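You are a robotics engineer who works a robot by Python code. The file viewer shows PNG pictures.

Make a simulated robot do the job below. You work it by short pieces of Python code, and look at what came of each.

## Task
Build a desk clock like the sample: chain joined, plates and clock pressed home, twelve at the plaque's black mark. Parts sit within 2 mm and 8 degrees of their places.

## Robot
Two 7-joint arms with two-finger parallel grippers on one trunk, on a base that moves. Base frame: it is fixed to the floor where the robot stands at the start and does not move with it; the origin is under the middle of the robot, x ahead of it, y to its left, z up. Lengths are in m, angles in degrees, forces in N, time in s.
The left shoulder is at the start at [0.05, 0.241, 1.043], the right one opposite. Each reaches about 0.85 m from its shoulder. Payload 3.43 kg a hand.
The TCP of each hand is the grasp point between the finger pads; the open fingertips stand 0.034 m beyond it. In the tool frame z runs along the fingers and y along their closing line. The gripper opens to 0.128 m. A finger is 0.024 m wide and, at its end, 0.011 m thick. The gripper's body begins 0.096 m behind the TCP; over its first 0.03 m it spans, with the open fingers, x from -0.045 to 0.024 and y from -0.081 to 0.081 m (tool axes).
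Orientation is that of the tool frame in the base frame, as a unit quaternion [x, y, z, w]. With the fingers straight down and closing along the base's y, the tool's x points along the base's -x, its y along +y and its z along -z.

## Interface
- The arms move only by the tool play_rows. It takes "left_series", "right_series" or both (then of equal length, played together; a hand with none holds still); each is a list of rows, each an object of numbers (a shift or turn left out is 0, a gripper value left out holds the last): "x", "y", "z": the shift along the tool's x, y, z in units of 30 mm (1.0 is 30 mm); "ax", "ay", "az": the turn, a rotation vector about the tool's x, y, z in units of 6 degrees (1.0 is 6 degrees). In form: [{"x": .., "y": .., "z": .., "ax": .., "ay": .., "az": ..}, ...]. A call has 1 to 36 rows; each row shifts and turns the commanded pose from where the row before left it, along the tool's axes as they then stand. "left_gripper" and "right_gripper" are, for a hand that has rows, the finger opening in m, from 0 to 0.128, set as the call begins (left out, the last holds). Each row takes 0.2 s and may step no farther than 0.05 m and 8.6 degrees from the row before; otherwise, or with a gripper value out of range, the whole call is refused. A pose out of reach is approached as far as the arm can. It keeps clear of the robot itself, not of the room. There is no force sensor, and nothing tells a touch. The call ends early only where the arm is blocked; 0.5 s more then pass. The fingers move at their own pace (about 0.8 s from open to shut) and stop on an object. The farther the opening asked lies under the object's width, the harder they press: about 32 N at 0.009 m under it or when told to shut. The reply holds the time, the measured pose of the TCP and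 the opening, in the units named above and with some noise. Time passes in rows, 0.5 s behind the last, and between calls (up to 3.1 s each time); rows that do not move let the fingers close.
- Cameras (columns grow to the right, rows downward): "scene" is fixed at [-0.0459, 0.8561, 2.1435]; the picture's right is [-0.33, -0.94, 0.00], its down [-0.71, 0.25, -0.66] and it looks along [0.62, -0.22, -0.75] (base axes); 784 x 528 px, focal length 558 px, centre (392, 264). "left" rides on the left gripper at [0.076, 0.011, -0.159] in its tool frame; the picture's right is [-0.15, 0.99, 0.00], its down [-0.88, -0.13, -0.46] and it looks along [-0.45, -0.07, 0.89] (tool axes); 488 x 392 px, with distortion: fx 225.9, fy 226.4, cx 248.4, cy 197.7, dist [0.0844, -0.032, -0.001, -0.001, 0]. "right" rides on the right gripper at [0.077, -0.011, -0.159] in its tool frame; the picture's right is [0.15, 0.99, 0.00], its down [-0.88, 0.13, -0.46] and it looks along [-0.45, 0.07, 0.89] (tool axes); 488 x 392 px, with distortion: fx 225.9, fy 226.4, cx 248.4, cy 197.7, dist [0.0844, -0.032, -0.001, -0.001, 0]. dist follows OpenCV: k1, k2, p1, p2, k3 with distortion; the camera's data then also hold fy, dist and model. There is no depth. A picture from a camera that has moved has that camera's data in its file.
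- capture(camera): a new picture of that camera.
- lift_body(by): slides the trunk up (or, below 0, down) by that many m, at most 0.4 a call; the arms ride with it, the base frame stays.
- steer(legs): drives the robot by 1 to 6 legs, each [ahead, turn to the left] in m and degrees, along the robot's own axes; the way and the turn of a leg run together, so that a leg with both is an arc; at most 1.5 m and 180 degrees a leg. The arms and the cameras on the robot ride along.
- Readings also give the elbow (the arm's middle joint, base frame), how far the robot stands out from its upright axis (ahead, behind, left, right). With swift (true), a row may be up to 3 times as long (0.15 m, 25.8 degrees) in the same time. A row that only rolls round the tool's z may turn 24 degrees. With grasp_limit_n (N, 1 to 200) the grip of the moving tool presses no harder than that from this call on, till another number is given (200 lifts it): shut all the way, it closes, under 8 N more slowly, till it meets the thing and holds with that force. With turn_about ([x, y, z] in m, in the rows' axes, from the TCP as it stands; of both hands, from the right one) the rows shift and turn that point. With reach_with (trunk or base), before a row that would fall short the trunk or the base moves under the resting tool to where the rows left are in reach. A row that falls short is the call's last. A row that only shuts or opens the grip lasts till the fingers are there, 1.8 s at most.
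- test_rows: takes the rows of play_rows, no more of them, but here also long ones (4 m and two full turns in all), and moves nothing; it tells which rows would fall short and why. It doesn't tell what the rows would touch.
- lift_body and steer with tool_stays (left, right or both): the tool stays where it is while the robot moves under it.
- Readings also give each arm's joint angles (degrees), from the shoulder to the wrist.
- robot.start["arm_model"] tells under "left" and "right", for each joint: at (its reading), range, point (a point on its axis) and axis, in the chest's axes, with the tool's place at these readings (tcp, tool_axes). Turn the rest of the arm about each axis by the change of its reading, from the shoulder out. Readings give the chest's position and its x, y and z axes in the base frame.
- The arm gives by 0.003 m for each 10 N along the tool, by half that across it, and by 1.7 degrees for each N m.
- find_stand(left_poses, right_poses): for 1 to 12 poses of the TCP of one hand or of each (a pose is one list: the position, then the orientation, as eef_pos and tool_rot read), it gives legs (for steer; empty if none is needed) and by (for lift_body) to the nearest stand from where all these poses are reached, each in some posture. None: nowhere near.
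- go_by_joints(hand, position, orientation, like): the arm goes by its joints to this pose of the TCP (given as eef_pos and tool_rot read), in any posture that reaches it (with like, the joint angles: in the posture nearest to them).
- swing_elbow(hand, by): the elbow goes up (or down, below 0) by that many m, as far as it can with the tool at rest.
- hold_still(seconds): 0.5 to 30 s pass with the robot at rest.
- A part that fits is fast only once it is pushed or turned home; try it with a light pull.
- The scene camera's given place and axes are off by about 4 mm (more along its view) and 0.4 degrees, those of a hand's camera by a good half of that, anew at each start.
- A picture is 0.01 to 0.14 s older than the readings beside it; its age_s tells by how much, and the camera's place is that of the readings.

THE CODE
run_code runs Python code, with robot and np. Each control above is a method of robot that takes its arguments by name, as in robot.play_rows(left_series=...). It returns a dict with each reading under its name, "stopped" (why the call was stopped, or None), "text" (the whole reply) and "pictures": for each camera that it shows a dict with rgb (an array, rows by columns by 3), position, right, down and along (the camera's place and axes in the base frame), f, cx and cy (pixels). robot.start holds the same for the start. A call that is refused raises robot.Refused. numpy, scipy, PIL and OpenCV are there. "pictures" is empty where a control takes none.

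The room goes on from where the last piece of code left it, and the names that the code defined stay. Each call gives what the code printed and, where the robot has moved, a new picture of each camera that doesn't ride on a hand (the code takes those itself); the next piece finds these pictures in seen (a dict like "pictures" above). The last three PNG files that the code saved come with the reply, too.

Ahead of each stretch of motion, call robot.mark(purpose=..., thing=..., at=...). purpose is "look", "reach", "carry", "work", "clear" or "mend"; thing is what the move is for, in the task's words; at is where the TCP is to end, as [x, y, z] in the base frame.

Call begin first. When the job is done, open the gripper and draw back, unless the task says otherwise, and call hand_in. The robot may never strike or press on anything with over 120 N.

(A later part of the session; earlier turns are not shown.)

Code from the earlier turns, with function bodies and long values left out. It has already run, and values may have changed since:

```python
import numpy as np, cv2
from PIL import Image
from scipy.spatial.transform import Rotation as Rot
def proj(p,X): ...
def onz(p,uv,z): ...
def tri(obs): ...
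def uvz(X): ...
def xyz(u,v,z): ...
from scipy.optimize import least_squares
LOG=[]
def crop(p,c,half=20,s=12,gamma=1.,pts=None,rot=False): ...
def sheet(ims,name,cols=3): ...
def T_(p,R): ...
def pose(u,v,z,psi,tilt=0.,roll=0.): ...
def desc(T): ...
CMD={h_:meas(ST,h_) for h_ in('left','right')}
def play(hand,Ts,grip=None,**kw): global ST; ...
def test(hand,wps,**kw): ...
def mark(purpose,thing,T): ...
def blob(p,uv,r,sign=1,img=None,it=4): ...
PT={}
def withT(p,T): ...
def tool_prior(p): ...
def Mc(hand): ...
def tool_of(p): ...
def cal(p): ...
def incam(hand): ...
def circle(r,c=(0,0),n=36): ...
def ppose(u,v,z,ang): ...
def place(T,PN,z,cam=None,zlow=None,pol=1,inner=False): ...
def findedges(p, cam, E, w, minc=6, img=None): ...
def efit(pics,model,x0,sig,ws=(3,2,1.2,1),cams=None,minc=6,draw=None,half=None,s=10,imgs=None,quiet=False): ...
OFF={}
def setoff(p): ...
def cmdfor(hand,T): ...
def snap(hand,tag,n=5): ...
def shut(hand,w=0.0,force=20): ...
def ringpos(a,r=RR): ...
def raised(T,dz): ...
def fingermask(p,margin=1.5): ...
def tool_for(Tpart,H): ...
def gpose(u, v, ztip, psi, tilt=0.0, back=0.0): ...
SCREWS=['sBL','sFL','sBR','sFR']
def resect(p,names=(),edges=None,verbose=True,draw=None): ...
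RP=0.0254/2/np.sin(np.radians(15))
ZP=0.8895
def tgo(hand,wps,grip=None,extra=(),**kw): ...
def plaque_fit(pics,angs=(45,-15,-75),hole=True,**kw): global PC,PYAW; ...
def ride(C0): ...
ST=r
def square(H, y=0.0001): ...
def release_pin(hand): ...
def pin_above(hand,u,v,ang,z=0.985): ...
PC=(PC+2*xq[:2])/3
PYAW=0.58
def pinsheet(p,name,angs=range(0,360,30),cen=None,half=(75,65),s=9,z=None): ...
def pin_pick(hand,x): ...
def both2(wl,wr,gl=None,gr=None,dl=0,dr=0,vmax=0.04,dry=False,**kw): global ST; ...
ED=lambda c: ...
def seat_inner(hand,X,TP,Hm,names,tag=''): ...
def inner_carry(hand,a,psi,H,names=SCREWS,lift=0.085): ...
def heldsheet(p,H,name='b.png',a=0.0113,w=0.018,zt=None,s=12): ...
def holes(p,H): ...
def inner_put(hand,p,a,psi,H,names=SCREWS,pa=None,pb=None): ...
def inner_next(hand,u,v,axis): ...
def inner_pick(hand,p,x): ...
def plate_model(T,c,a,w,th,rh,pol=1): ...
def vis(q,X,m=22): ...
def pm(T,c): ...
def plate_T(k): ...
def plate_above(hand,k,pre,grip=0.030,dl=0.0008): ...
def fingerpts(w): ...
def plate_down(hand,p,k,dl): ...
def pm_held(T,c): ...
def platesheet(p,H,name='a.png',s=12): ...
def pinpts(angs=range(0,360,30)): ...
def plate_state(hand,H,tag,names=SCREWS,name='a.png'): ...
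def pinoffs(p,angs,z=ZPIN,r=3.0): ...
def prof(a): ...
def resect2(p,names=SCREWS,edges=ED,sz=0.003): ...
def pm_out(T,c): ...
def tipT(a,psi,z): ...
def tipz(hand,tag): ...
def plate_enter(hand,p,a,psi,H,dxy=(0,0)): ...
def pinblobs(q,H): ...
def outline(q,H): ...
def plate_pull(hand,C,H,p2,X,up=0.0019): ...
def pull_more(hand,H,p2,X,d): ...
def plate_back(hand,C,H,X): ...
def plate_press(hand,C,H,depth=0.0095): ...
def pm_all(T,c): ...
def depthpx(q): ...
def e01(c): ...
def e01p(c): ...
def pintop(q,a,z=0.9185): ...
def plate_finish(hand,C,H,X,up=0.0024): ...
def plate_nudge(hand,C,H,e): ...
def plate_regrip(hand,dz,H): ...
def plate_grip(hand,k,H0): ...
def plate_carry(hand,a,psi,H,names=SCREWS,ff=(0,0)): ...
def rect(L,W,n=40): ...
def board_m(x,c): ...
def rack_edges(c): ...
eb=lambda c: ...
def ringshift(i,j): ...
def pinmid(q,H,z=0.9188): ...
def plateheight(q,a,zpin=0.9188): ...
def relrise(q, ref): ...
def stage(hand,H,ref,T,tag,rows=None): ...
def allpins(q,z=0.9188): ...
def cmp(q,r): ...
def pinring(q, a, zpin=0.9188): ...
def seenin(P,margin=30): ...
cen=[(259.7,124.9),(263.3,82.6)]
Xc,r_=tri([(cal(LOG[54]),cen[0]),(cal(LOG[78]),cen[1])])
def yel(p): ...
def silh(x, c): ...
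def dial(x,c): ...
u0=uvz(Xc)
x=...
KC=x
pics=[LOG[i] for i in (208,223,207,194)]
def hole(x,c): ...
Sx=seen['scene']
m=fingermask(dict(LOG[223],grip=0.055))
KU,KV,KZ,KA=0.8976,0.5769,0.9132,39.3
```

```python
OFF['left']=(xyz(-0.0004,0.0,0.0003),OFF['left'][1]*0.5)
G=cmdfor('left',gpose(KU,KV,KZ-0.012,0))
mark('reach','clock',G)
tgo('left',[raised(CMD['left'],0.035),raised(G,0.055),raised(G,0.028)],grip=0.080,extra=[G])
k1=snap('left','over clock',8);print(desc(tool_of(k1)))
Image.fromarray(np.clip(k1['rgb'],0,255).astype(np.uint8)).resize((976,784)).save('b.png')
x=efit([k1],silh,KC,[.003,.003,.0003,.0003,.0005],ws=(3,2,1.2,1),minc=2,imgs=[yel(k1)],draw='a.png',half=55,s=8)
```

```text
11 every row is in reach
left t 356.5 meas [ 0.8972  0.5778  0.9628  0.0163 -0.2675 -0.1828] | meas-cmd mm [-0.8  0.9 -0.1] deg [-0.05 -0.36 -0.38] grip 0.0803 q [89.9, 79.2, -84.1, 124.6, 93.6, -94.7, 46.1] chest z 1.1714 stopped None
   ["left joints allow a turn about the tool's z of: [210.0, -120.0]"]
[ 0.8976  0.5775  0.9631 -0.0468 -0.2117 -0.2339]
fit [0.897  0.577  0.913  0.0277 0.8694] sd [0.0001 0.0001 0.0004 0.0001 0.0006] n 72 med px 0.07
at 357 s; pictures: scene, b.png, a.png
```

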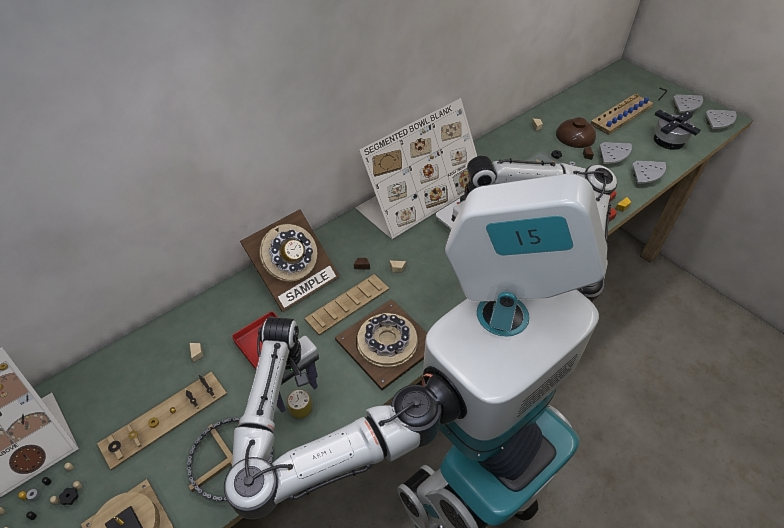

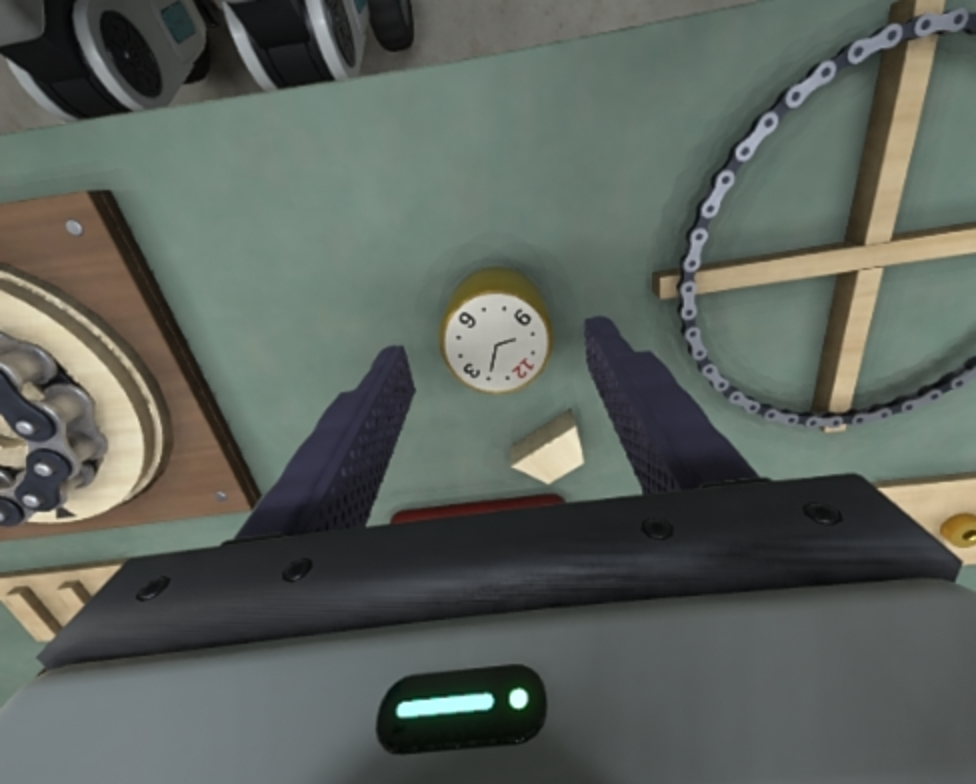

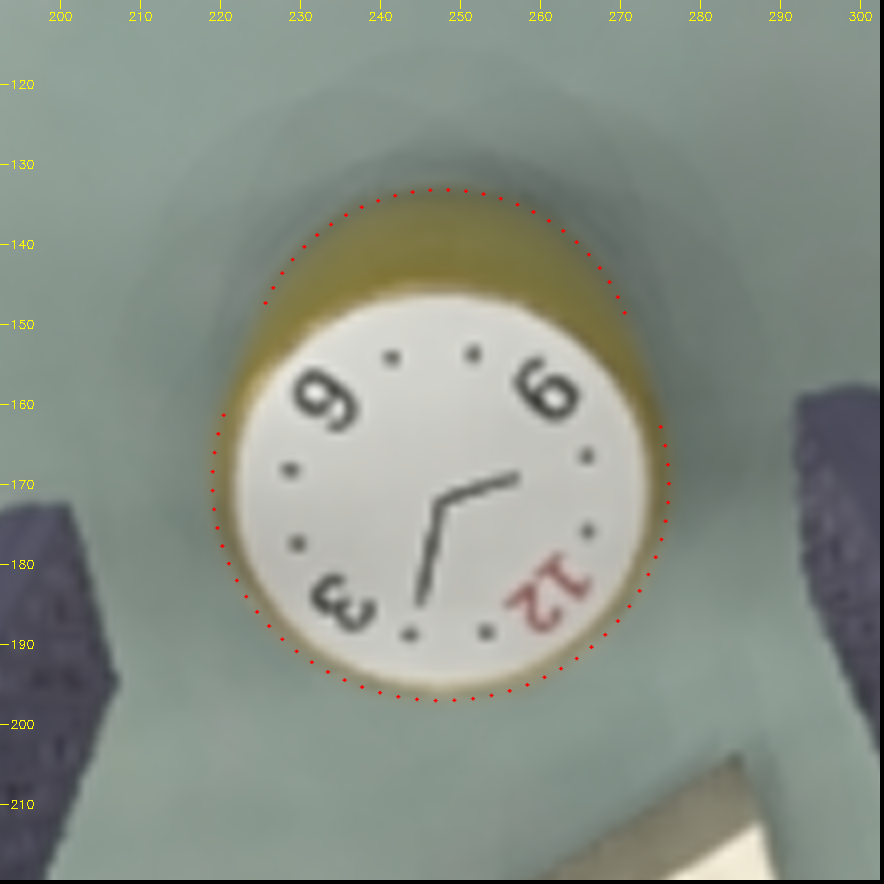

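```python
HRS=[1,2,4,5,7,8,10,11]
def dotP(T,r): return np.array([(T@[r*np.cos(-h*np.pi/6),r*np.sin(-h*np.pi/6),0,1])[:3] for h in HRS])
def dots(q,c,T,r=0.0192):
    o=[blob(q,u_,1.3,-1) for u_ in proj(c,dotP(T,r))];return np.array([[np.nan]*2 if b is None else b for b in o])
c=cal(k1);D=dots(k1,c,ppose(0.897,0.577,KZ,KA));print(D)
so=least_squares(lambda x:np.nan_to_num(proj(c,dotP(ppose(x[0],x[1],KZ,x[2]),x[3]))-D).ravel(),[0.897,0.577,KA,0.019],x_scale=[.001,.001,1,.001]);print(so.x,np.abs(so.fun).max())
RD=so.x[3];TK=ppose(so.x[0],so.x[1],KZ,so.x[2])
setoff(k1)
G=cmdfor('left',gpose(so.x[0],so.x[1],KZ-0.012,0));mark('reach','clock',G)
play('left',[raised(G,0.015),raised(G,0.004),G],grip=0.068)
k2=snap('left','around clock',8);print(desc(tool_of(k2)))
c=cal(k2);D=dots(k2,c,TK,RD)
so2=least_squares(lambda x:np.nan_to_num(proj(c,dotP(ppose(x[0],x[1],x[3],x[2]),RD))-D).ravel(),[0.897,0.577,KA,KZ],x_scale=[.001,.001,1,.001]);print(so2.x,np.abs(so2.fun).max())
sheet([crop(k2,(248,178),55,8,.7,D)],'a.png',1)
```

```text
[[253.3234 188.5439]
 [243.7622 188.8533]
 [229.7271 177.4853]
 [228.8277 168.3135]
 [241.4963 154.3066]
 [251.6947 153.8313]
 [265.8861 166.5218]
 [266.0171 175.9634]]
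[ 0.8974  0.5769 39.3368  0.0185] 0.1460278521917644
off [-0.4   0.61  0.23] [-0.44  0.3  -0.11]
left t 357.6 meas [0.8981 0.5769 0.9339 0.0166 0.1338 0.0914] | meas-cmd mm [ 0.3  0.6 -1.1] deg [-0.1  -0.17 -0.34] grip 0.0688 q [86.4, 79.3, -86.0, 125.5, 89.5, -90.8, 46.7] chest z 1.1714 stopped None
   ["left joints allow a turn about the tool's z of: [220.0, -120.0]"]
[ 0.898   0.5767  0.9348 -0.0679  0.0554  0.206 ]
[ 0.8982  0.5778 39.2766  0.9125] 0.06516133134971369
at 358 s; pictures: scene, a.png
```

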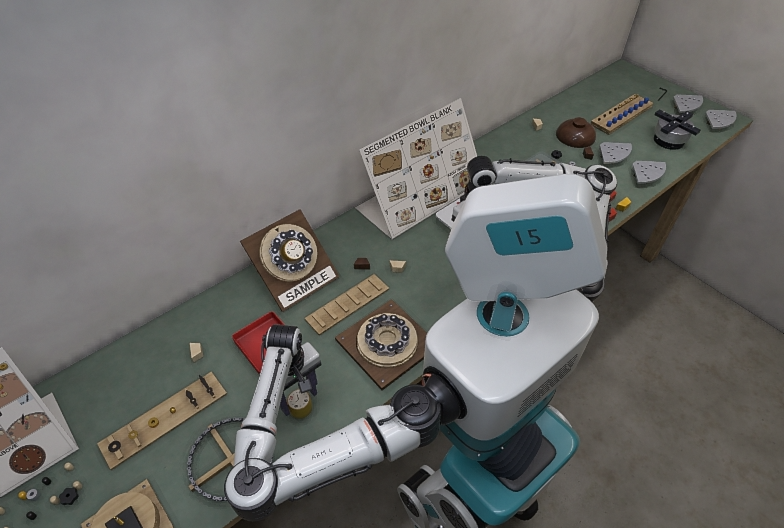

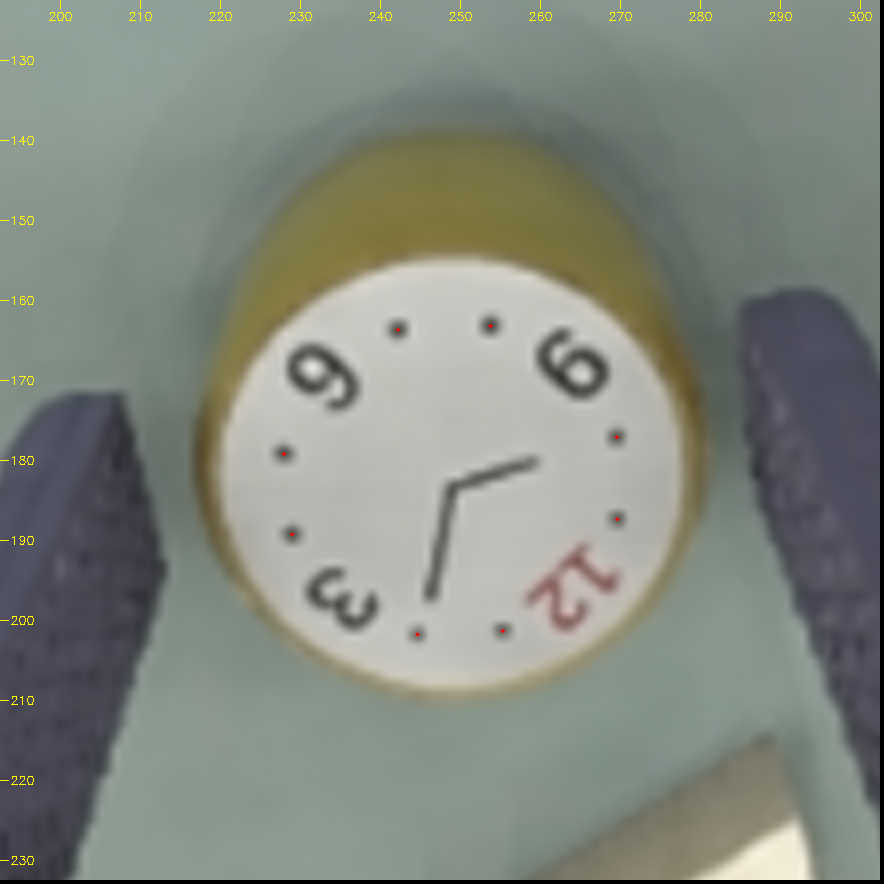

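```python
G2=G.copy();G2[:3,3]+=xyz(0,0.0008,0)
play('left',[G2],grip=0.062);shut('left',0,30)
k3=snap('left','gripped clock',10);print(desc(tool_of(k3)),ST['left_grip_width'])
def clockin(q,H0,tilt=True,draw=None):
    ci=incam('left');D=dots(q,ci,H0,RD);Y=yel(q)
    f=lambda x:H0@T_(x[:3]*1e-3,Rot.from_rotvec(np.radians(x[3:])).as_matrix())
    body=lambda x:place(f(x),circle(0.0277,n=72),0,ci,-0.0438,pol=-1)
    x=np.zeros(6)
    for w in (2,1):
        E=body(x);e,n,ok=findedges(q,ci,E,w,2,Y)
        res=lambda x:np.r_[np.nan_to_num(proj(ci,dotP(f(x),RD))-D).ravel()/.08,((proj(ci,body(x)[ok,:3])-e[ok])*n[ok]).sum(1)/.3,x[3:5]/(2 if tilt else .001)]
        so=least_squares(res,x,loss='soft_l1');x=so.x
    sd=np.sqrt(np.diag(np.linalg.inv(so.jac.T@so.jac)));H=f(x)
    print('clock in hand: top at',np.round(H[:3,3]*1000,2),'axis',np.round(np.degrees(H[:2,2]),2),'twelve %.2f'%np.degrees(np.arctan2(H[1,0],-H[0,0])),'sd',np.round(sd,2),'spigot end',np.round((H@[0,0,-0.054,1])[:3]*1000,2),'n',ok.sum())
    if draw: sheet([crop(q,(248,178),55,8,.7,np.vstack([D,proj(ci,body(x)[ok,:3])]))],draw,1)
    return H
H0=np.linalg.inv(tool_of(k2))@ppose(so2.x[0],so2.x[1],so2.x[3],so2.x[2]);print(H0[:3,3],np.degrees(H0[:2,2]))
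Hb=clockin(k2,H0);H0[1,3]=0
HK=clockin(k3,H0,draw='a.png')
```

```text
left t 358.1 meas [0.897  0.5782 0.9333 0.0166 0.1338 0.0914] | meas-cmd mm [-0.8  1.1 -1.7] deg [-0.1  -0.17 -0.34] grip 0.0621 q [86.4, 79.3, -86.0, 125.3, 89.5, -90.8, 46.5] chest z 1.1714 stopped None
   ["left joints allow a turn about the tool's z of: [220.0, -120.0]"]
left t 359.1 meas [0.8971 0.5781 0.9332 0.0166 0.1338 0.0914] | meas-cmd mm [-0.7  1.  -1.8] deg [-0.1  -0.17 -0.34] grip 0.055 q [86.4, 79.2, -86.0, 125.3, 89.5, -90.8, 46.5] chest z 1.1714 stopped None
   ["left joints allow a turn about the tool's z of: [220.0, -120.0]"]
[ 0.8973  0.5777  0.9335 -0.0279 -0.0007  0.2395] 0.055
[-0.0001  0.001   0.0223] [-0.0554  0.206 ]
clock in hand: top at [-0.39  0.95 23.24] axis [-0.92  0.12] twelve 39.32 sd [0.08 0.08 0.25 0.13 0.15 0.13] spigot end [ 0.48  0.83 77.23] n 72
clock in hand: top at [ 0.12 -0.08 22.89] axis [-0.87  0.12] twelve 39.43 sd [0.09 0.1  0.31 0.14 0.13 0.11] spigot end [ 0.94 -0.19 76.88] n 55
at 359 s; pictures: scene, a.png
```

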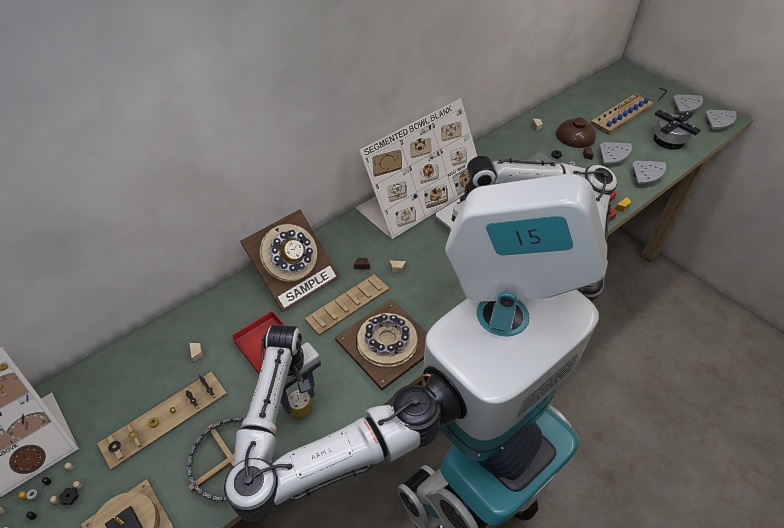

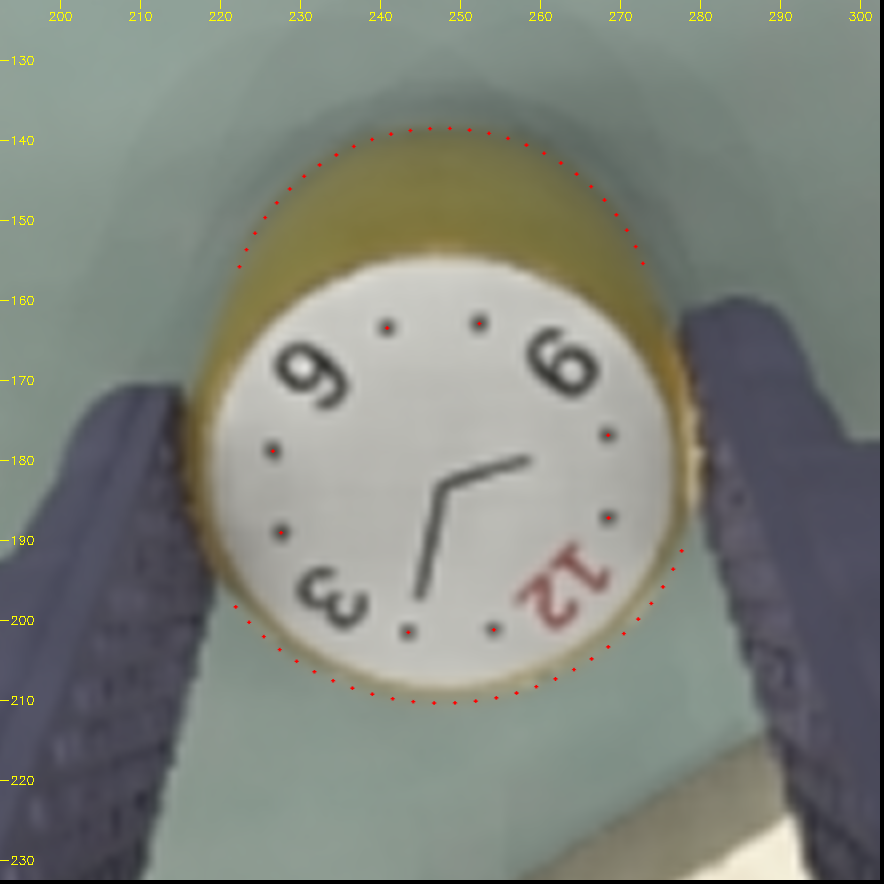

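```python
def clockdots(q,H0):
    ci=incam('left');D=dots(q,ci,H0,RD)
    f=lambda x:H0@T_([x[0]*1e-3,x[1]*1e-3,0],Rot.from_euler('z',np.radians(x[2])).as_matrix())
    so=least_squares(lambda x:np.nan_to_num(proj(ci,dotP(f(x),RD))-D).ravel(),np.zeros(3));return f(so.x),so.x,D
H0=np.linalg.inv(tool_of(k2))@ppose(so2.x[0],so2.x[1],so2.x[3],so2.x[2]);H0[1,3]=0;H0[2,3]=0.0222
HK,xx,D3=clockdots(k3,H0);print(HK[:3,3],xx,np.degrees(HK[:2,2]))
KH=0.0542
def clockT(u,v,zbot): return ppose(u,v,zbot+KH,PYAW)
OFF['left']=(xyz(0.0002,0.0,0.0),xyz(*np.radians([-0.4,0.2,-0.1])))
CH=cmdfor('left',tool_for(clockT(*PC,ZP+0.008),HK));print(desc(CH))
mark('carry','clock',raised(CH,-0.012))
tgo('left',[raised(CMD['left'],0.085),raised(CH,0.055),raised(CH,0.012),CH],extra=[raised(CH,-0.03)],vmax=0.035)
k4=snap('left','clock over hole',10);resect(k4,SCREWS,ED)
Hn,xx,D=clockdots(k4,HK);print('moved in grip',xx);clockin(k4,HK)
TKn=tool_of(k4)@Hn;print('spigot end',uvz((TKn@[0,0,-KH,1])[:3]),'axis deg',np.degrees(uvz(TKn[:3,2])[:2]),'twelve',np.degrees(np.arctan2(*uvz(TKn[:3,0])[1::-1])),ST['left_grip_width'])
pinsheet(k4,'c.png',half=(95,85),s=6)
```

```text
[ 0.0003 -0.      0.0222] [-0.3366  0.2242  0.0362] [-0.0554  0.206 ]
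[  0.9054   0.2909   0.9739 -38.7007  -0.039    0.6431]
15 every row is in reach
left t 362.3 meas [  0.9057   0.2905   0.9741 -38.5475  -0.1991   0.5491] | meas-cmd mm [ 0.3 -0.4  0.2] deg [ 0.15 -0.16 -0.09] grip 0.055 q [95.1, 24.4, -87.3, 113.9, 96.0, -93.0, 51.7] chest z 1.1676 stopped None
   ["left joints allow a turn about the tool's z of: [220.0, -120.0]"]
resect [-0.1  0.2  2.7 -0.1  0.3  0.3] pts ['sBL', 'sFL', 'sBR', 'sFR'] [ 0.4  0.2  0.1 -0.8 -0.   0.4 -0.2  0.1] edges 73 med 0.17
moved in grip [0.0002 0.006  0.0417]
clock in hand: top at [ 0.18 -0.06 22.67] axis [-0.72  0.13] twelve 39.46 sd [0.08 0.09 0.28 0.13 0.13 0.1 ] spigot end [ 0.86 -0.19 76.67] n 55
spigot end [0.906  0.2905 0.8967] axis deg [ 0.0881 -0.2909] twelve 0.9694952503170284 0.055
at 362 s; pictures: scene, c.png
```

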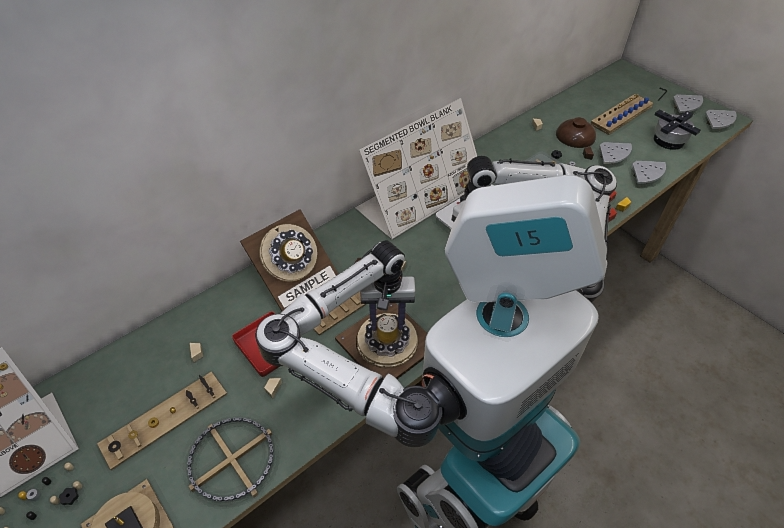

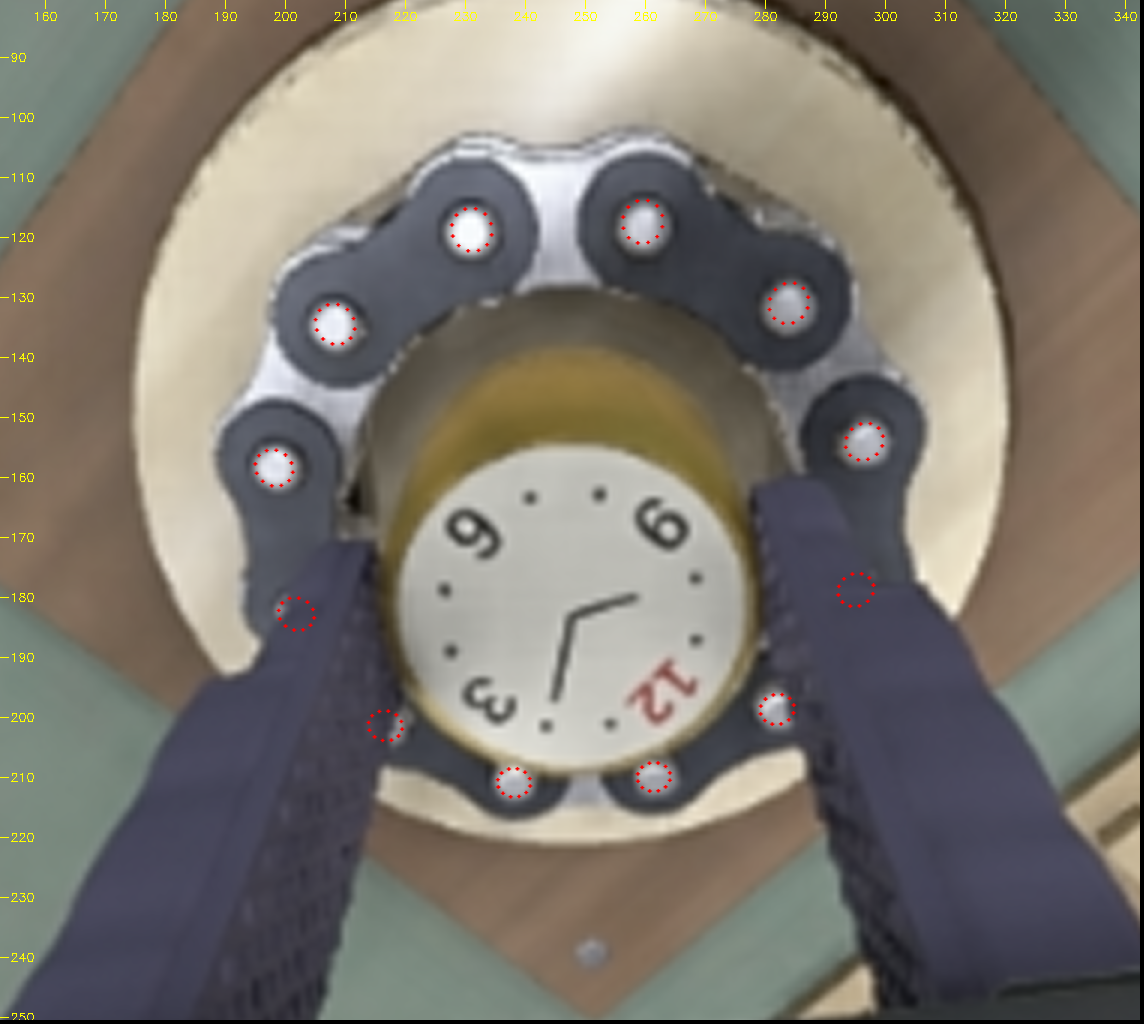

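```python
print(plaque_fit([k4],angs=(),hole=False,quiet=True))
setoff(k4);CK=cmdfor('left',tool_for(clockT(*PC,ZP),HK));print(desc(CK))
def clockstate(tag,name='c.png'):
    q=snap('left',tag,10);resect(q,SCREWS,ED,verbose=False)
    Hn,xx,D=clockdots(q,HK);T=tool_of(q)@Hn;t,w=OFF['left']
    lag=uvz(tool_of(q)[:3,3]-CMD['left'][:3,3]-t)*1000;e=uvz((T@[0,0,-KH,1])[:3])
    print('>>',q['id'],tag,'spigot end off centre mm',np.round((e[:2]-PC)*1000,2),'below plaque top %.2f'%((ZP-e[2])*1000),'lag',np.round(lag,2),'in grip',np.round(xx,2),'axis',np.round(np.degrees(uvz(T[:3,2])[:2]),2),'twelve %.2f'%np.degrees(np.arctan2(*uvz(T[:3,0])[1::-1])))
    if name: pinsheet(q,name,half=(95,85),s=6)
    return q,e
mark('carry','clock',raised(CK,-0.005))
play('left',[raised(CK,d) for d in (0.004,0.0015,-0.0005,-0.0025,-0.004)])
k5,e=clockstate('clock entered')
```

```text
[ 0.9058  0.2907 -0.1653]
off [ 0.89 -0.97 -0.78] [-0.11  0.29  0.25]
[  0.9047   0.2919   0.9667 -39.0496   0.2094   0.471 ]
left t 363.5 meas [  0.9061   0.2908   0.9648 -38.9058   0.3398   0.0526] | meas-cmd mm [ 1.4 -1.1  2.1] deg [ 0.14  0.13 -0.42] grip 0.055 q [94.0, 25.3, -87.8, 114.9, 94.6, -91.9, 51.3] chest z 1.1677 stopped None
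   ["left joints allow a turn about the tool's z of: [220.0, -120.0]"]
>> 228 clock entered spigot end off centre mm [ 1.27 -0.91] below plaque top 2.48 lag [ 2.15 -1.47  1.51] in grip [-0.    0.    0.04] axis [ 0.66 -0.42] twelve 0.46
at 364 s; pictures: scene, c.png
```

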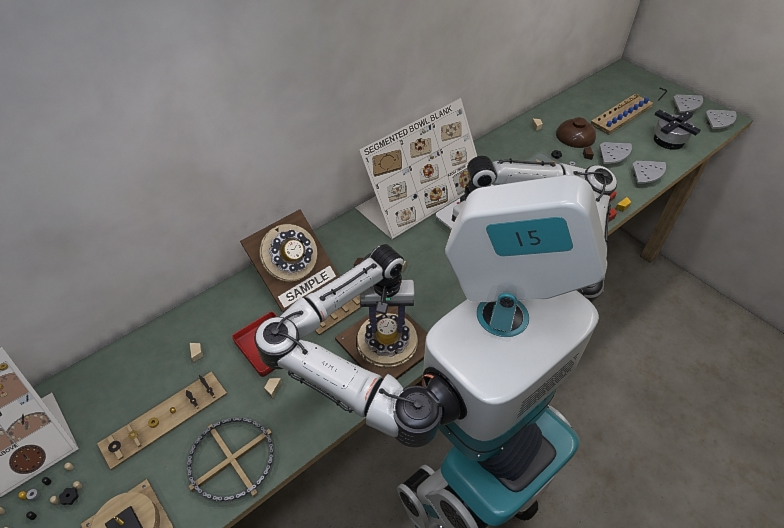

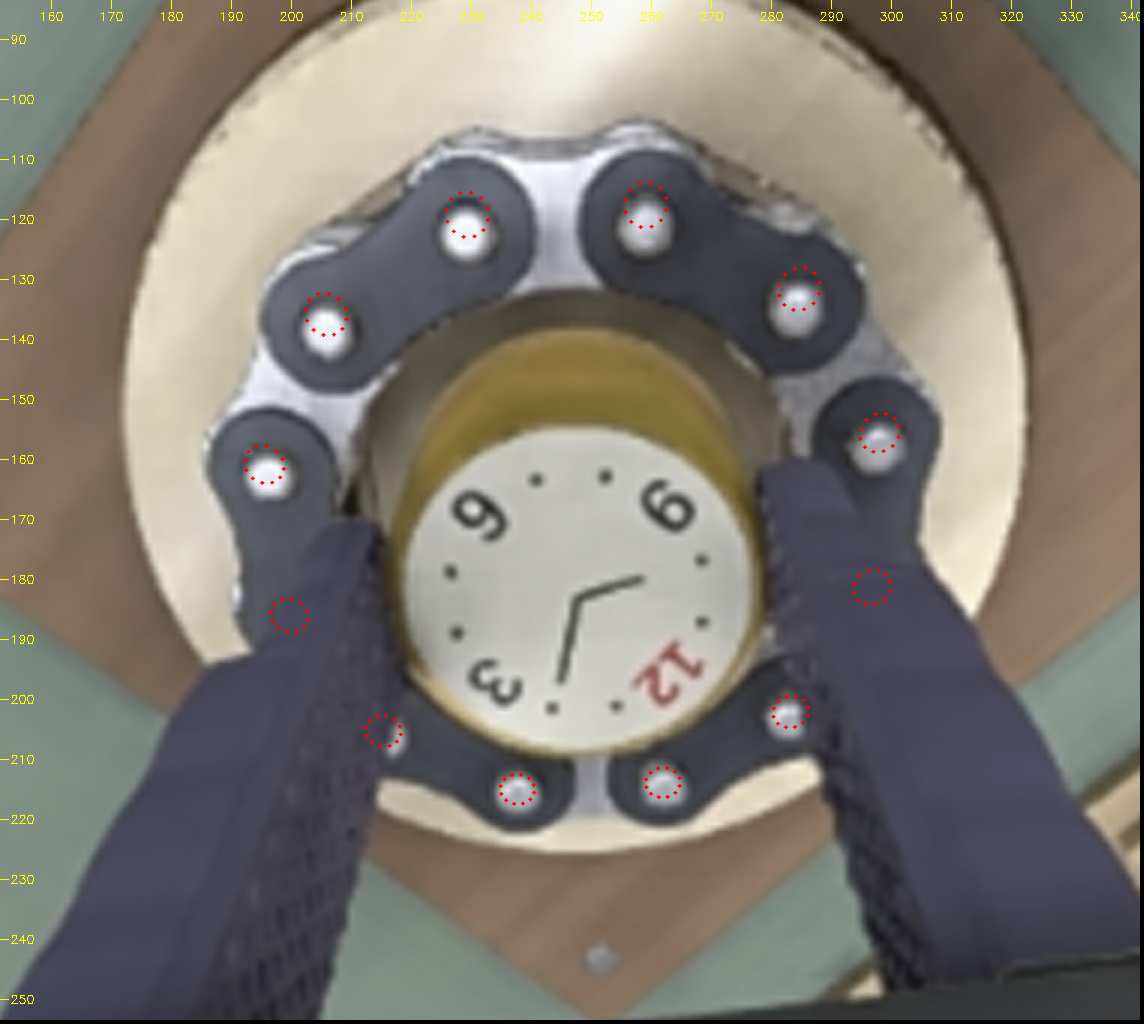

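```python
for k in (k4,k5):
    resect(k,SCREWS,ED);print(desc(tool_of(k)))
    resect(k,SCREWS,None);print(desc(tool_of(k)),desc(tool_prior(k)))
    A=allpins(k);print({a:np.round((A[a]-ringpos(a,RP))*1000,1).tolist() for a in A})
Image.fromarray(np.clip(k5['rgb'],0,255).astype(np.uint8)).resize((976,784)).save('b.png')
```

```text
resect [-0.1  0.2  2.7 -0.1  0.3  0.3] pts ['sBL', 'sFL', 'sBR', 'sFR'] [ 0.4  0.2  0.1 -0.8 -0.   0.4 -0.2  0.1] edges 73 med 0.17
[  0.9063   0.2899   0.9731 -38.4533  -0.1944   0.3789]
resect [ 0.3  0.4  0.1 -0.1  0.1  0.3] pts ['sBL', 'sFL', 'sBR', 'sFR'] [-0.1  0.1  0.1 -0.2 -0.1  0.   0.2  0. ] 
[  0.9062   0.2902   0.9742 -38.4527  -0.1769   0.3765] [  0.9061   0.2898   0.9742 -38.4317  -0.1721   0.3687]
{0: [-0.3, -0.3], 60: [0.5, 0.3], 90: [0.4, -0.1], 120: [0.3, -0.3], 150: [-0.1, -0.3], 180: [-0.1, -0.2], 210: [0.0, 0.3]}
resect [-2.3 -0.2  3.8 -0.4 15.5  0.1] pts ['sBL', 'sFL', 'sBR', 'sFR'] [ 1.3 -0.9  0.1 -2.8  0.2  0.9 -0.6 -1. ] edges 118 med 0.43
[  0.9078   0.2894   0.9634 -38.9593  -0.7262   0.1157]
resect [ 1.9  0.4 -0.4 -0.1  0.2 -0. ] pts ['sBL', 'sFL', 'sBR', 'sFR'] [ 0.   0.1 -0.1 -0.4 -0.   0.   0.1  0.1] 
[  0.9055   0.2919   0.9651 -38.9535   0.3479   0.0994] [  0.9064   0.2907   0.9649 -38.9561   0.3594   0.0908]
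{0: [0.6, -0.7], 60: [0.4, 0.1], 90: [0.2, -0.2], 120: [0.2, -0.3], 150: [-0.2, -0.3], 180: [-0.2, -0.1], 210: [0.0, 0.4], 270: [7.2, -4.8]}
at 364 s; pictures: b.png
```

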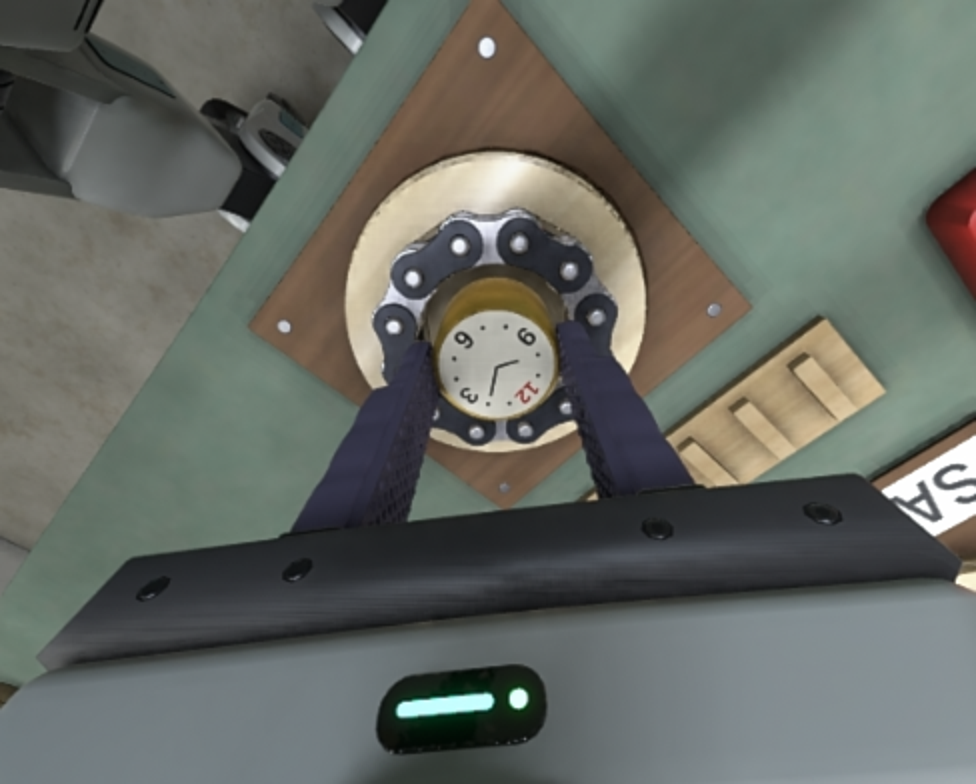

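```python
def clockrep(q):
    resect(q,SCREWS,None,verbose=False)
    Hn,xx,D=clockdots(q,HK);T=tool_of(q)@Hn;t,w=OFF['left']
    lag=uvz(tool_of(q)[:3,3]-q['cmd'][:3,3])*1000;e=uvz((T@[0,0,-KH,1])[:3])
    pf_=plaque_fit([q],angs=(),hole=False,quiet=True)
    print('>>',q['id'],q['tag'],'spigot end off centre mm',np.round((e[:2]-PC)*1000,2),'below plaque top %.2f'%((ZP-e[2])*1000),'act-cmd',np.round(lag,2),'in grip',np.round(xx,2),'axis',np.round(np.degrees(uvz(T[:3,2])[:2]),2),'twelve %.2f'%np.degrees(np.arctan2(*uvz(T[:3,0])[1::-1])),'plaque',np.round((pf_[:2]-PC)*1000,2))
    return e
def clockstate(tag,name='c.png'):
    q=snap('left',tag,10);e=clockrep(q)
    if name: pinsheet(q,name,half=(95,85),s=6)
    return q,e
clockrep(k4);clockrep(k5)
for i in (194,207,223):
    k=LOG[i];resect(k,SCREWS,None,verbose=False);print(i,np.round((plaque_fit([k],angs=(),hole=False,quiet=True)[:2]-PC)*1000,2),np.round((plaque_fit([k],angs=(),hole=True,quiet=True)[:2]-PC)*1000,2))
```

```text
>> 227 clock over hole spigot end off centre mm [ 0.46 -0.35] below plaque top -8.29 act-cmd [ 0.77 -0.72  0.28] in grip [0.   0.01 0.04] axis [ 0.08 -0.28] twelve 0.97 plaque [ 0.49 -0.29]
>> 228 clock entered spigot end off centre mm [0.07 0.65] below plaque top 0.80 act-cmd [0.75 0.03 2.42] in grip [-0.    0.    0.04] axis [-0.16  0.27] twelve 0.46 plaque [ 0.48 -0.36]
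194 [ 0.29 -0.43] [ 0.25 -0.41]
207 [ 0.3  -0.47] [ 0.29 -0.44]
223 [ 0.18 -0.54] [ 0.2  -0.52]
at 364 s; pictures: none, as the robot has not moved
```

```python
CK=CK.copy();CK[:3,3]+=xyz(0.00035,-0.0009,0)
mark('carry','clock',raised(CK,-0.006))
play('left',[raised(CK,d) for d in (-0.0015,-0.002,-0.004,-0.006)])
k6,e=clockstate('clock nudged')
```

```text
left t 364.6 meas [  0.9047   0.2898   0.9623 -39.0193   0.322    0.1662] | meas-cmd mm [-0.4 -1.2  1.6] deg [ 0.03  0.11 -0.3 ] grip 0.055 q [93.6, 25.2, -88.1, 115.1, 94.0, -91.7, 51.5] chest z 1.1676 stopped None
   ["left joints allow a turn about the tool's z of: [220.0, -120.0]"]
>> 229 clock nudged spigot end off centre mm [-0.1  -0.02] below plaque top 4.11 act-cmd [0.13 0.17 1.11] in grip [0.   0.   0.05] axis [-0.23  0.2 ] twelve 0.48 plaque [ 0.51 -0.33]
at 365 s; pictures: scene, c.png
```

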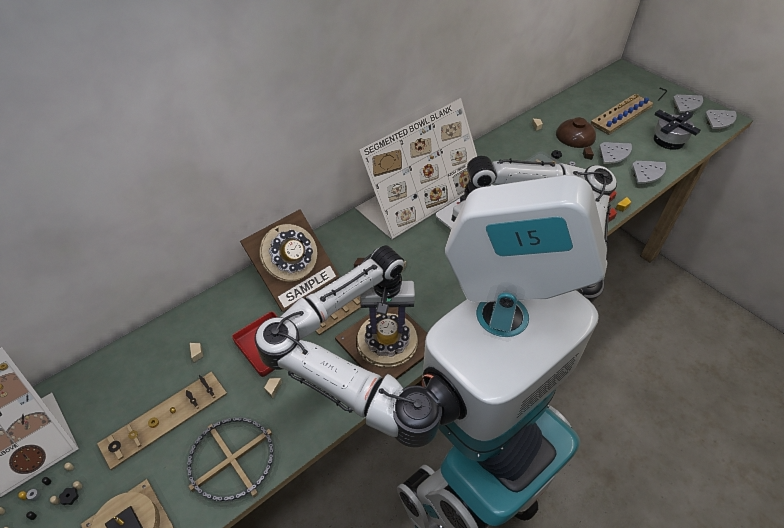

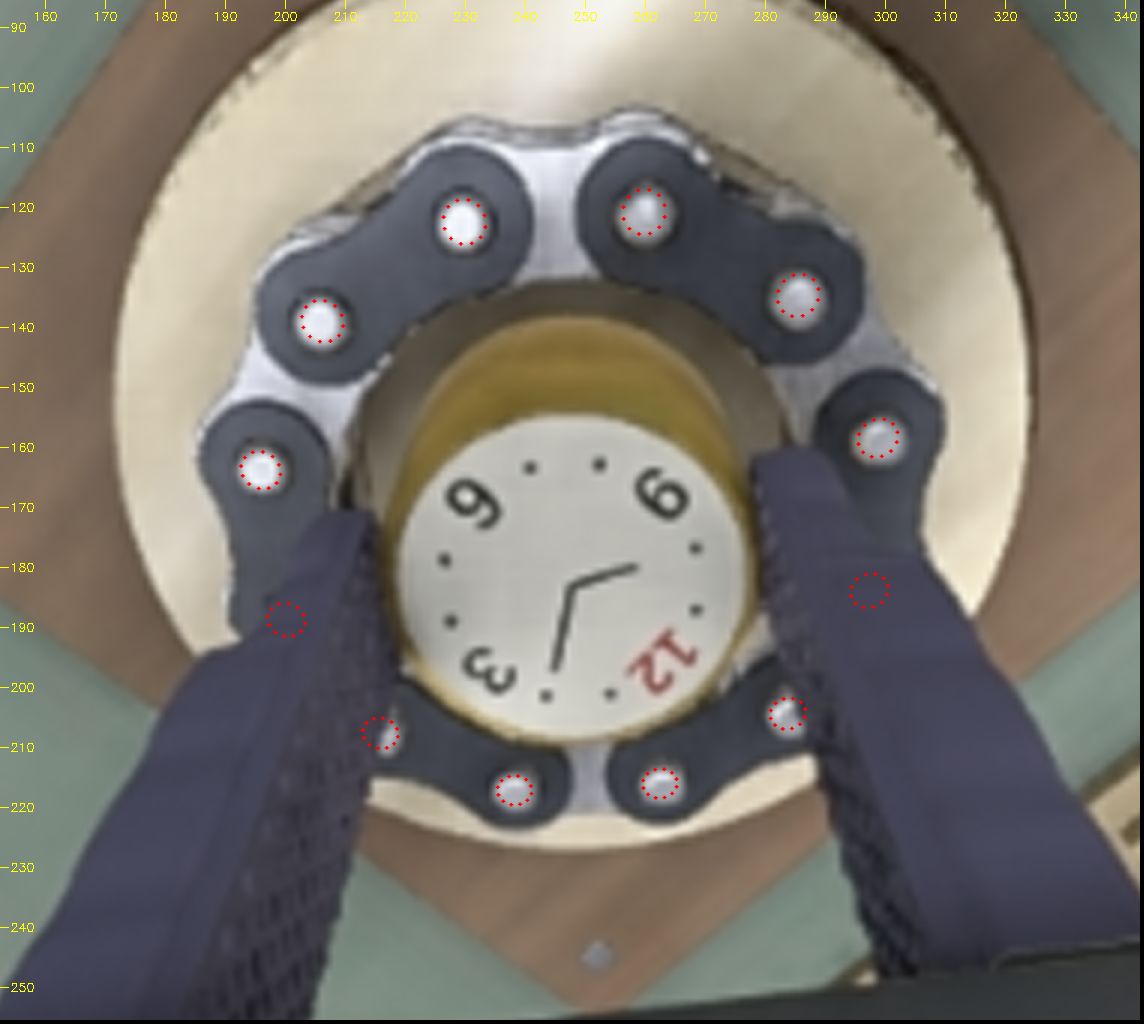

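```python
CK=CK.copy();CK[:3,3]+=xyz(0.0002,-0.0001,0)
mark('work','clock',raised(CK,-0.008))
for d in (-0.0085,-0.012,-0.016):
    play('left',[raised(CK,d)]);kk,e=clockstate('clock press %.1f'%(d*1000),name=None)
pinsheet(kk,'c.png',half=(95,85),s=6)
```

```text
left t 365.1 meas [  0.9056   0.2902   0.9589 -39.0191   0.2088   0.1485] | meas-cmd mm [ 0.3 -0.7  0.7] deg [ 0.03 -0.   -0.32] grip 0.055 q [93.3, 25.1, -88.3, 114.9, 93.8, -91.6, 51.4] chest z 1.1676 stopped None
   ["left joints allow a turn about the tool's z of: [220.0, -120.0]"]
>> 230 clock press -8.5 spigot end off centre mm [-0.06  0.07] below plaque top 6.76 act-cmd [0.17 0.3  0.96] in grip [-0.    0.01  0.05] axis [-0.08  0.15] twelve 0.45 plaque [ 0.5  -0.25]
left t 365.5 meas [  0.905    0.291    0.9579 -39.0191   0.2088   0.1485] | meas-cmd mm [-0.2  0.2  3.2] deg [ 0.03 -0.   -0.32] grip 0.055 q [93.1, 25.1, -88.4, 114.9, 93.5, -91.4, 51.4] chest z 1.1677 stopped None
   ["left joints allow a turn about the tool's z of: [220.0, -120.0]"]
>> 231 clock press -12.0 spigot end off centre mm [-0.14  0.07] below plaque top 7.79 act-cmd [0.07 0.23 3.43] in grip [0.   0.01 0.04] axis [-0.1   0.11] twelve 0.45 plaque [ 0.48 -0.18]
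left t 366.0 meas [  0.9058   0.2903   0.9564 -39.0191   0.2088   0.1485] | meas-cmd mm [ 0.6 -0.6  5.7] deg [ 0.03 -0.   -0.32] grip 0.055 q [93.0, 25.0, -88.5, 114.7, 93.3, -91.4, 51.3] chest z 1.1679 stopped None
   ["left joints allow a turn about the tool's z of: [220.0, -120.0]"]
>> 232 clock press -16.0 spigot end off centre mm [ 0.46 -0.3 ] below plaque top 9.24 act-cmd [ 0.64 -0.23  5.98] in grip [ 0.03 -0.01  0.08] axis [-0.11  0.03] twelve 0.44 plaque [ 0.47 -0.33]
at 366 s; pictures: scene, c.png
```

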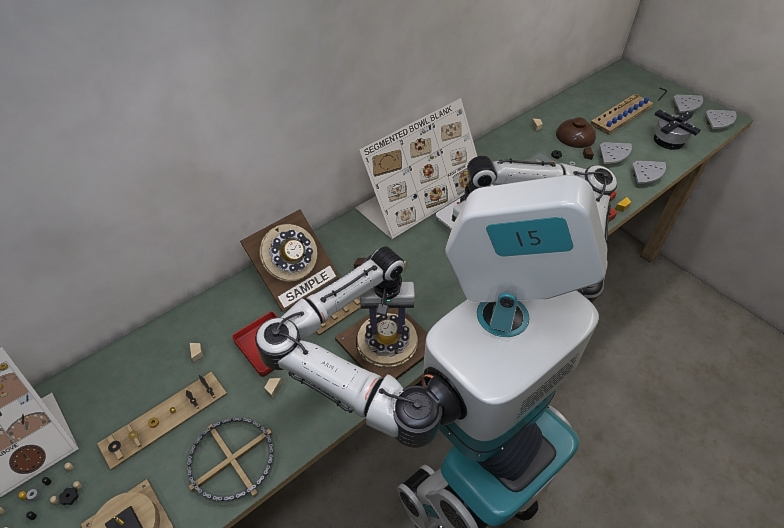

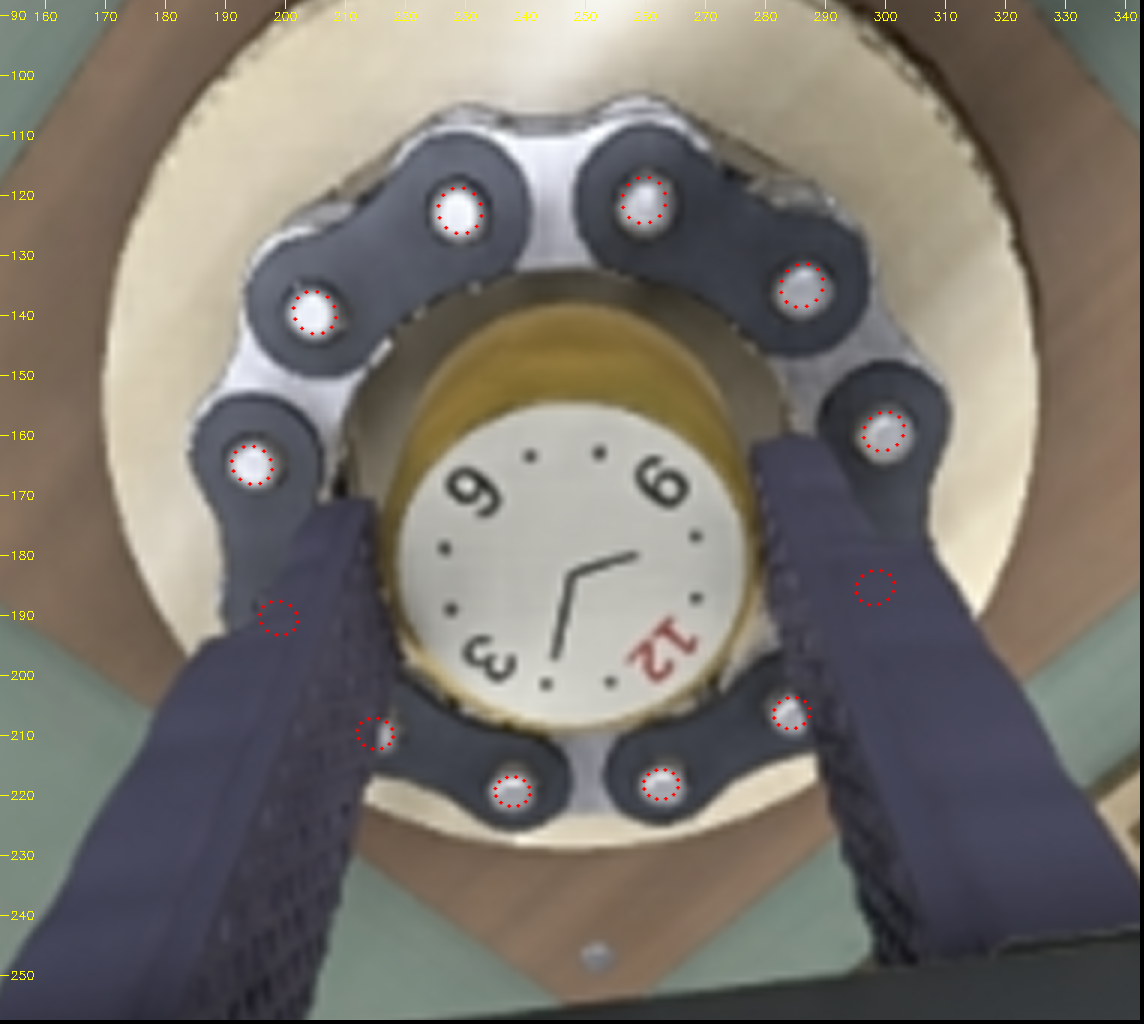

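```python
play('left',[raised(CK,-0.019)]);kp,e=clockstate('clock press -19',name=None)
def pinspx(q,ref):
    c=cal(ref);o=[]
    for a in (60,90,120,150,180,210):
        u_=proj(c,xyz(*ringpos(a,RP),0.9188))[0];b=blob(q,u_,3.8,1);b0=blob(ref,u_,3.8,1)
        if b is not None and b0 is not None: o.append(b-b0)
    return np.round(np.mean(o,0),2)
mark('work','clock',raised(CK,-0.009))
play('left',[raised(CK,d) for d in (-0.015,-0.012,-0.0105,-0.0092)]);ku,e=clockstate('clock pull a',name=None);print('ring in picture moved px',pinspx(ku,kp))
```

```text
left t 366.5 meas [  0.9057   0.2903   0.9564 -39.0191   0.2088   0.1485] | meas-cmd mm [ 0.5 -0.5  8.7] deg [ 0.03 -0.   -0.32] grip 0.055 q [92.9, 25.0, -88.5, 114.8, 93.2, -91.4, 51.3] chest z 1.1672 stopped None
   ["left joints allow a turn about the tool's z of: [220.0, -120.0]"]
>> 233 clock press -19 spigot end off centre mm [ 0.52 -0.34] below plaque top 9.29 act-cmd [ 0.56 -0.2   8.93] in grip [ 0.05 -0.02  0.1 ] axis [-0.19  0.07] twelve 0.45 plaque [ 0.38 -0.37]
left t 367.6 meas [  0.9057   0.2903   0.9564 -39.0191   0.2088   0.1485] | meas-cmd mm [ 0.5 -0.5 -1.1] deg [ 0.03 -0.   -0.32] grip 0.0552 q [94.3, 25.1, -89.9, 115.1, 93.9, -90.0, 51.4] chest z 1.1688 stopped None
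   ["left joints allow a turn about the tool's z of: [220.0, -120.0]"]
>> 234 clock pull a spigot end off centre mm [ 0.45 -0.3 ] below plaque top 9.24 act-cmd [ 0.55 -0.14 -0.82] in grip [ 0.04 -0.02  0.11] axis [-0.16  0.08] twelve 0.45 plaque [ 0.32 -0.34]
ring in picture moved px [-0.04 -0.01]
at 368 s; pictures: scene
```

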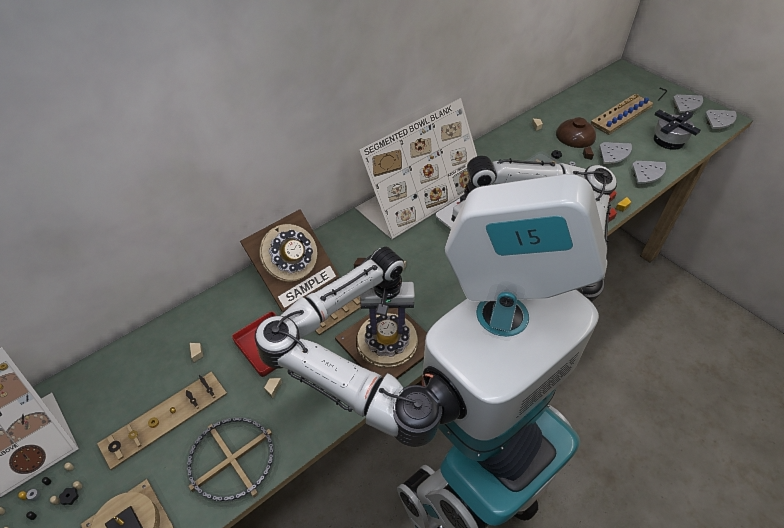

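```python
play('left',[raised(CK,-0.0083)]);kv,e=clockstate('clock pull b',name=None);print('ring in picture moved px',pinspx(kv,kp))
```

```text
left t 368.1 meas [  0.9056   0.2905   0.9564 -39.0191   0.2088   0.1485] | meas-cmd mm [ 0.3 -0.4 -2. ] deg [ 0.03 -0.   -0.32] grip 0.0552 q [94.3, 25.1, -90.0, 115.0, 93.9, -90.0, 51.4] chest z 1.1688 stopped None
   ["left joints allow a turn about the tool's z of: [220.0, -120.0]"]
>> 235 clock pull b spigot end off centre mm [ 0.31 -0.1 ] below plaque top 9.27 act-cmd [ 0.45  0.03 -1.75] in grip [ 0.04 -0.02  0.11] axis [-0.12  0.06] twelve 0.44 plaque [ 0.21 -0.12]
ring in picture moved px [-0.03 -0.02]
at 368 s; pictures: scene
```

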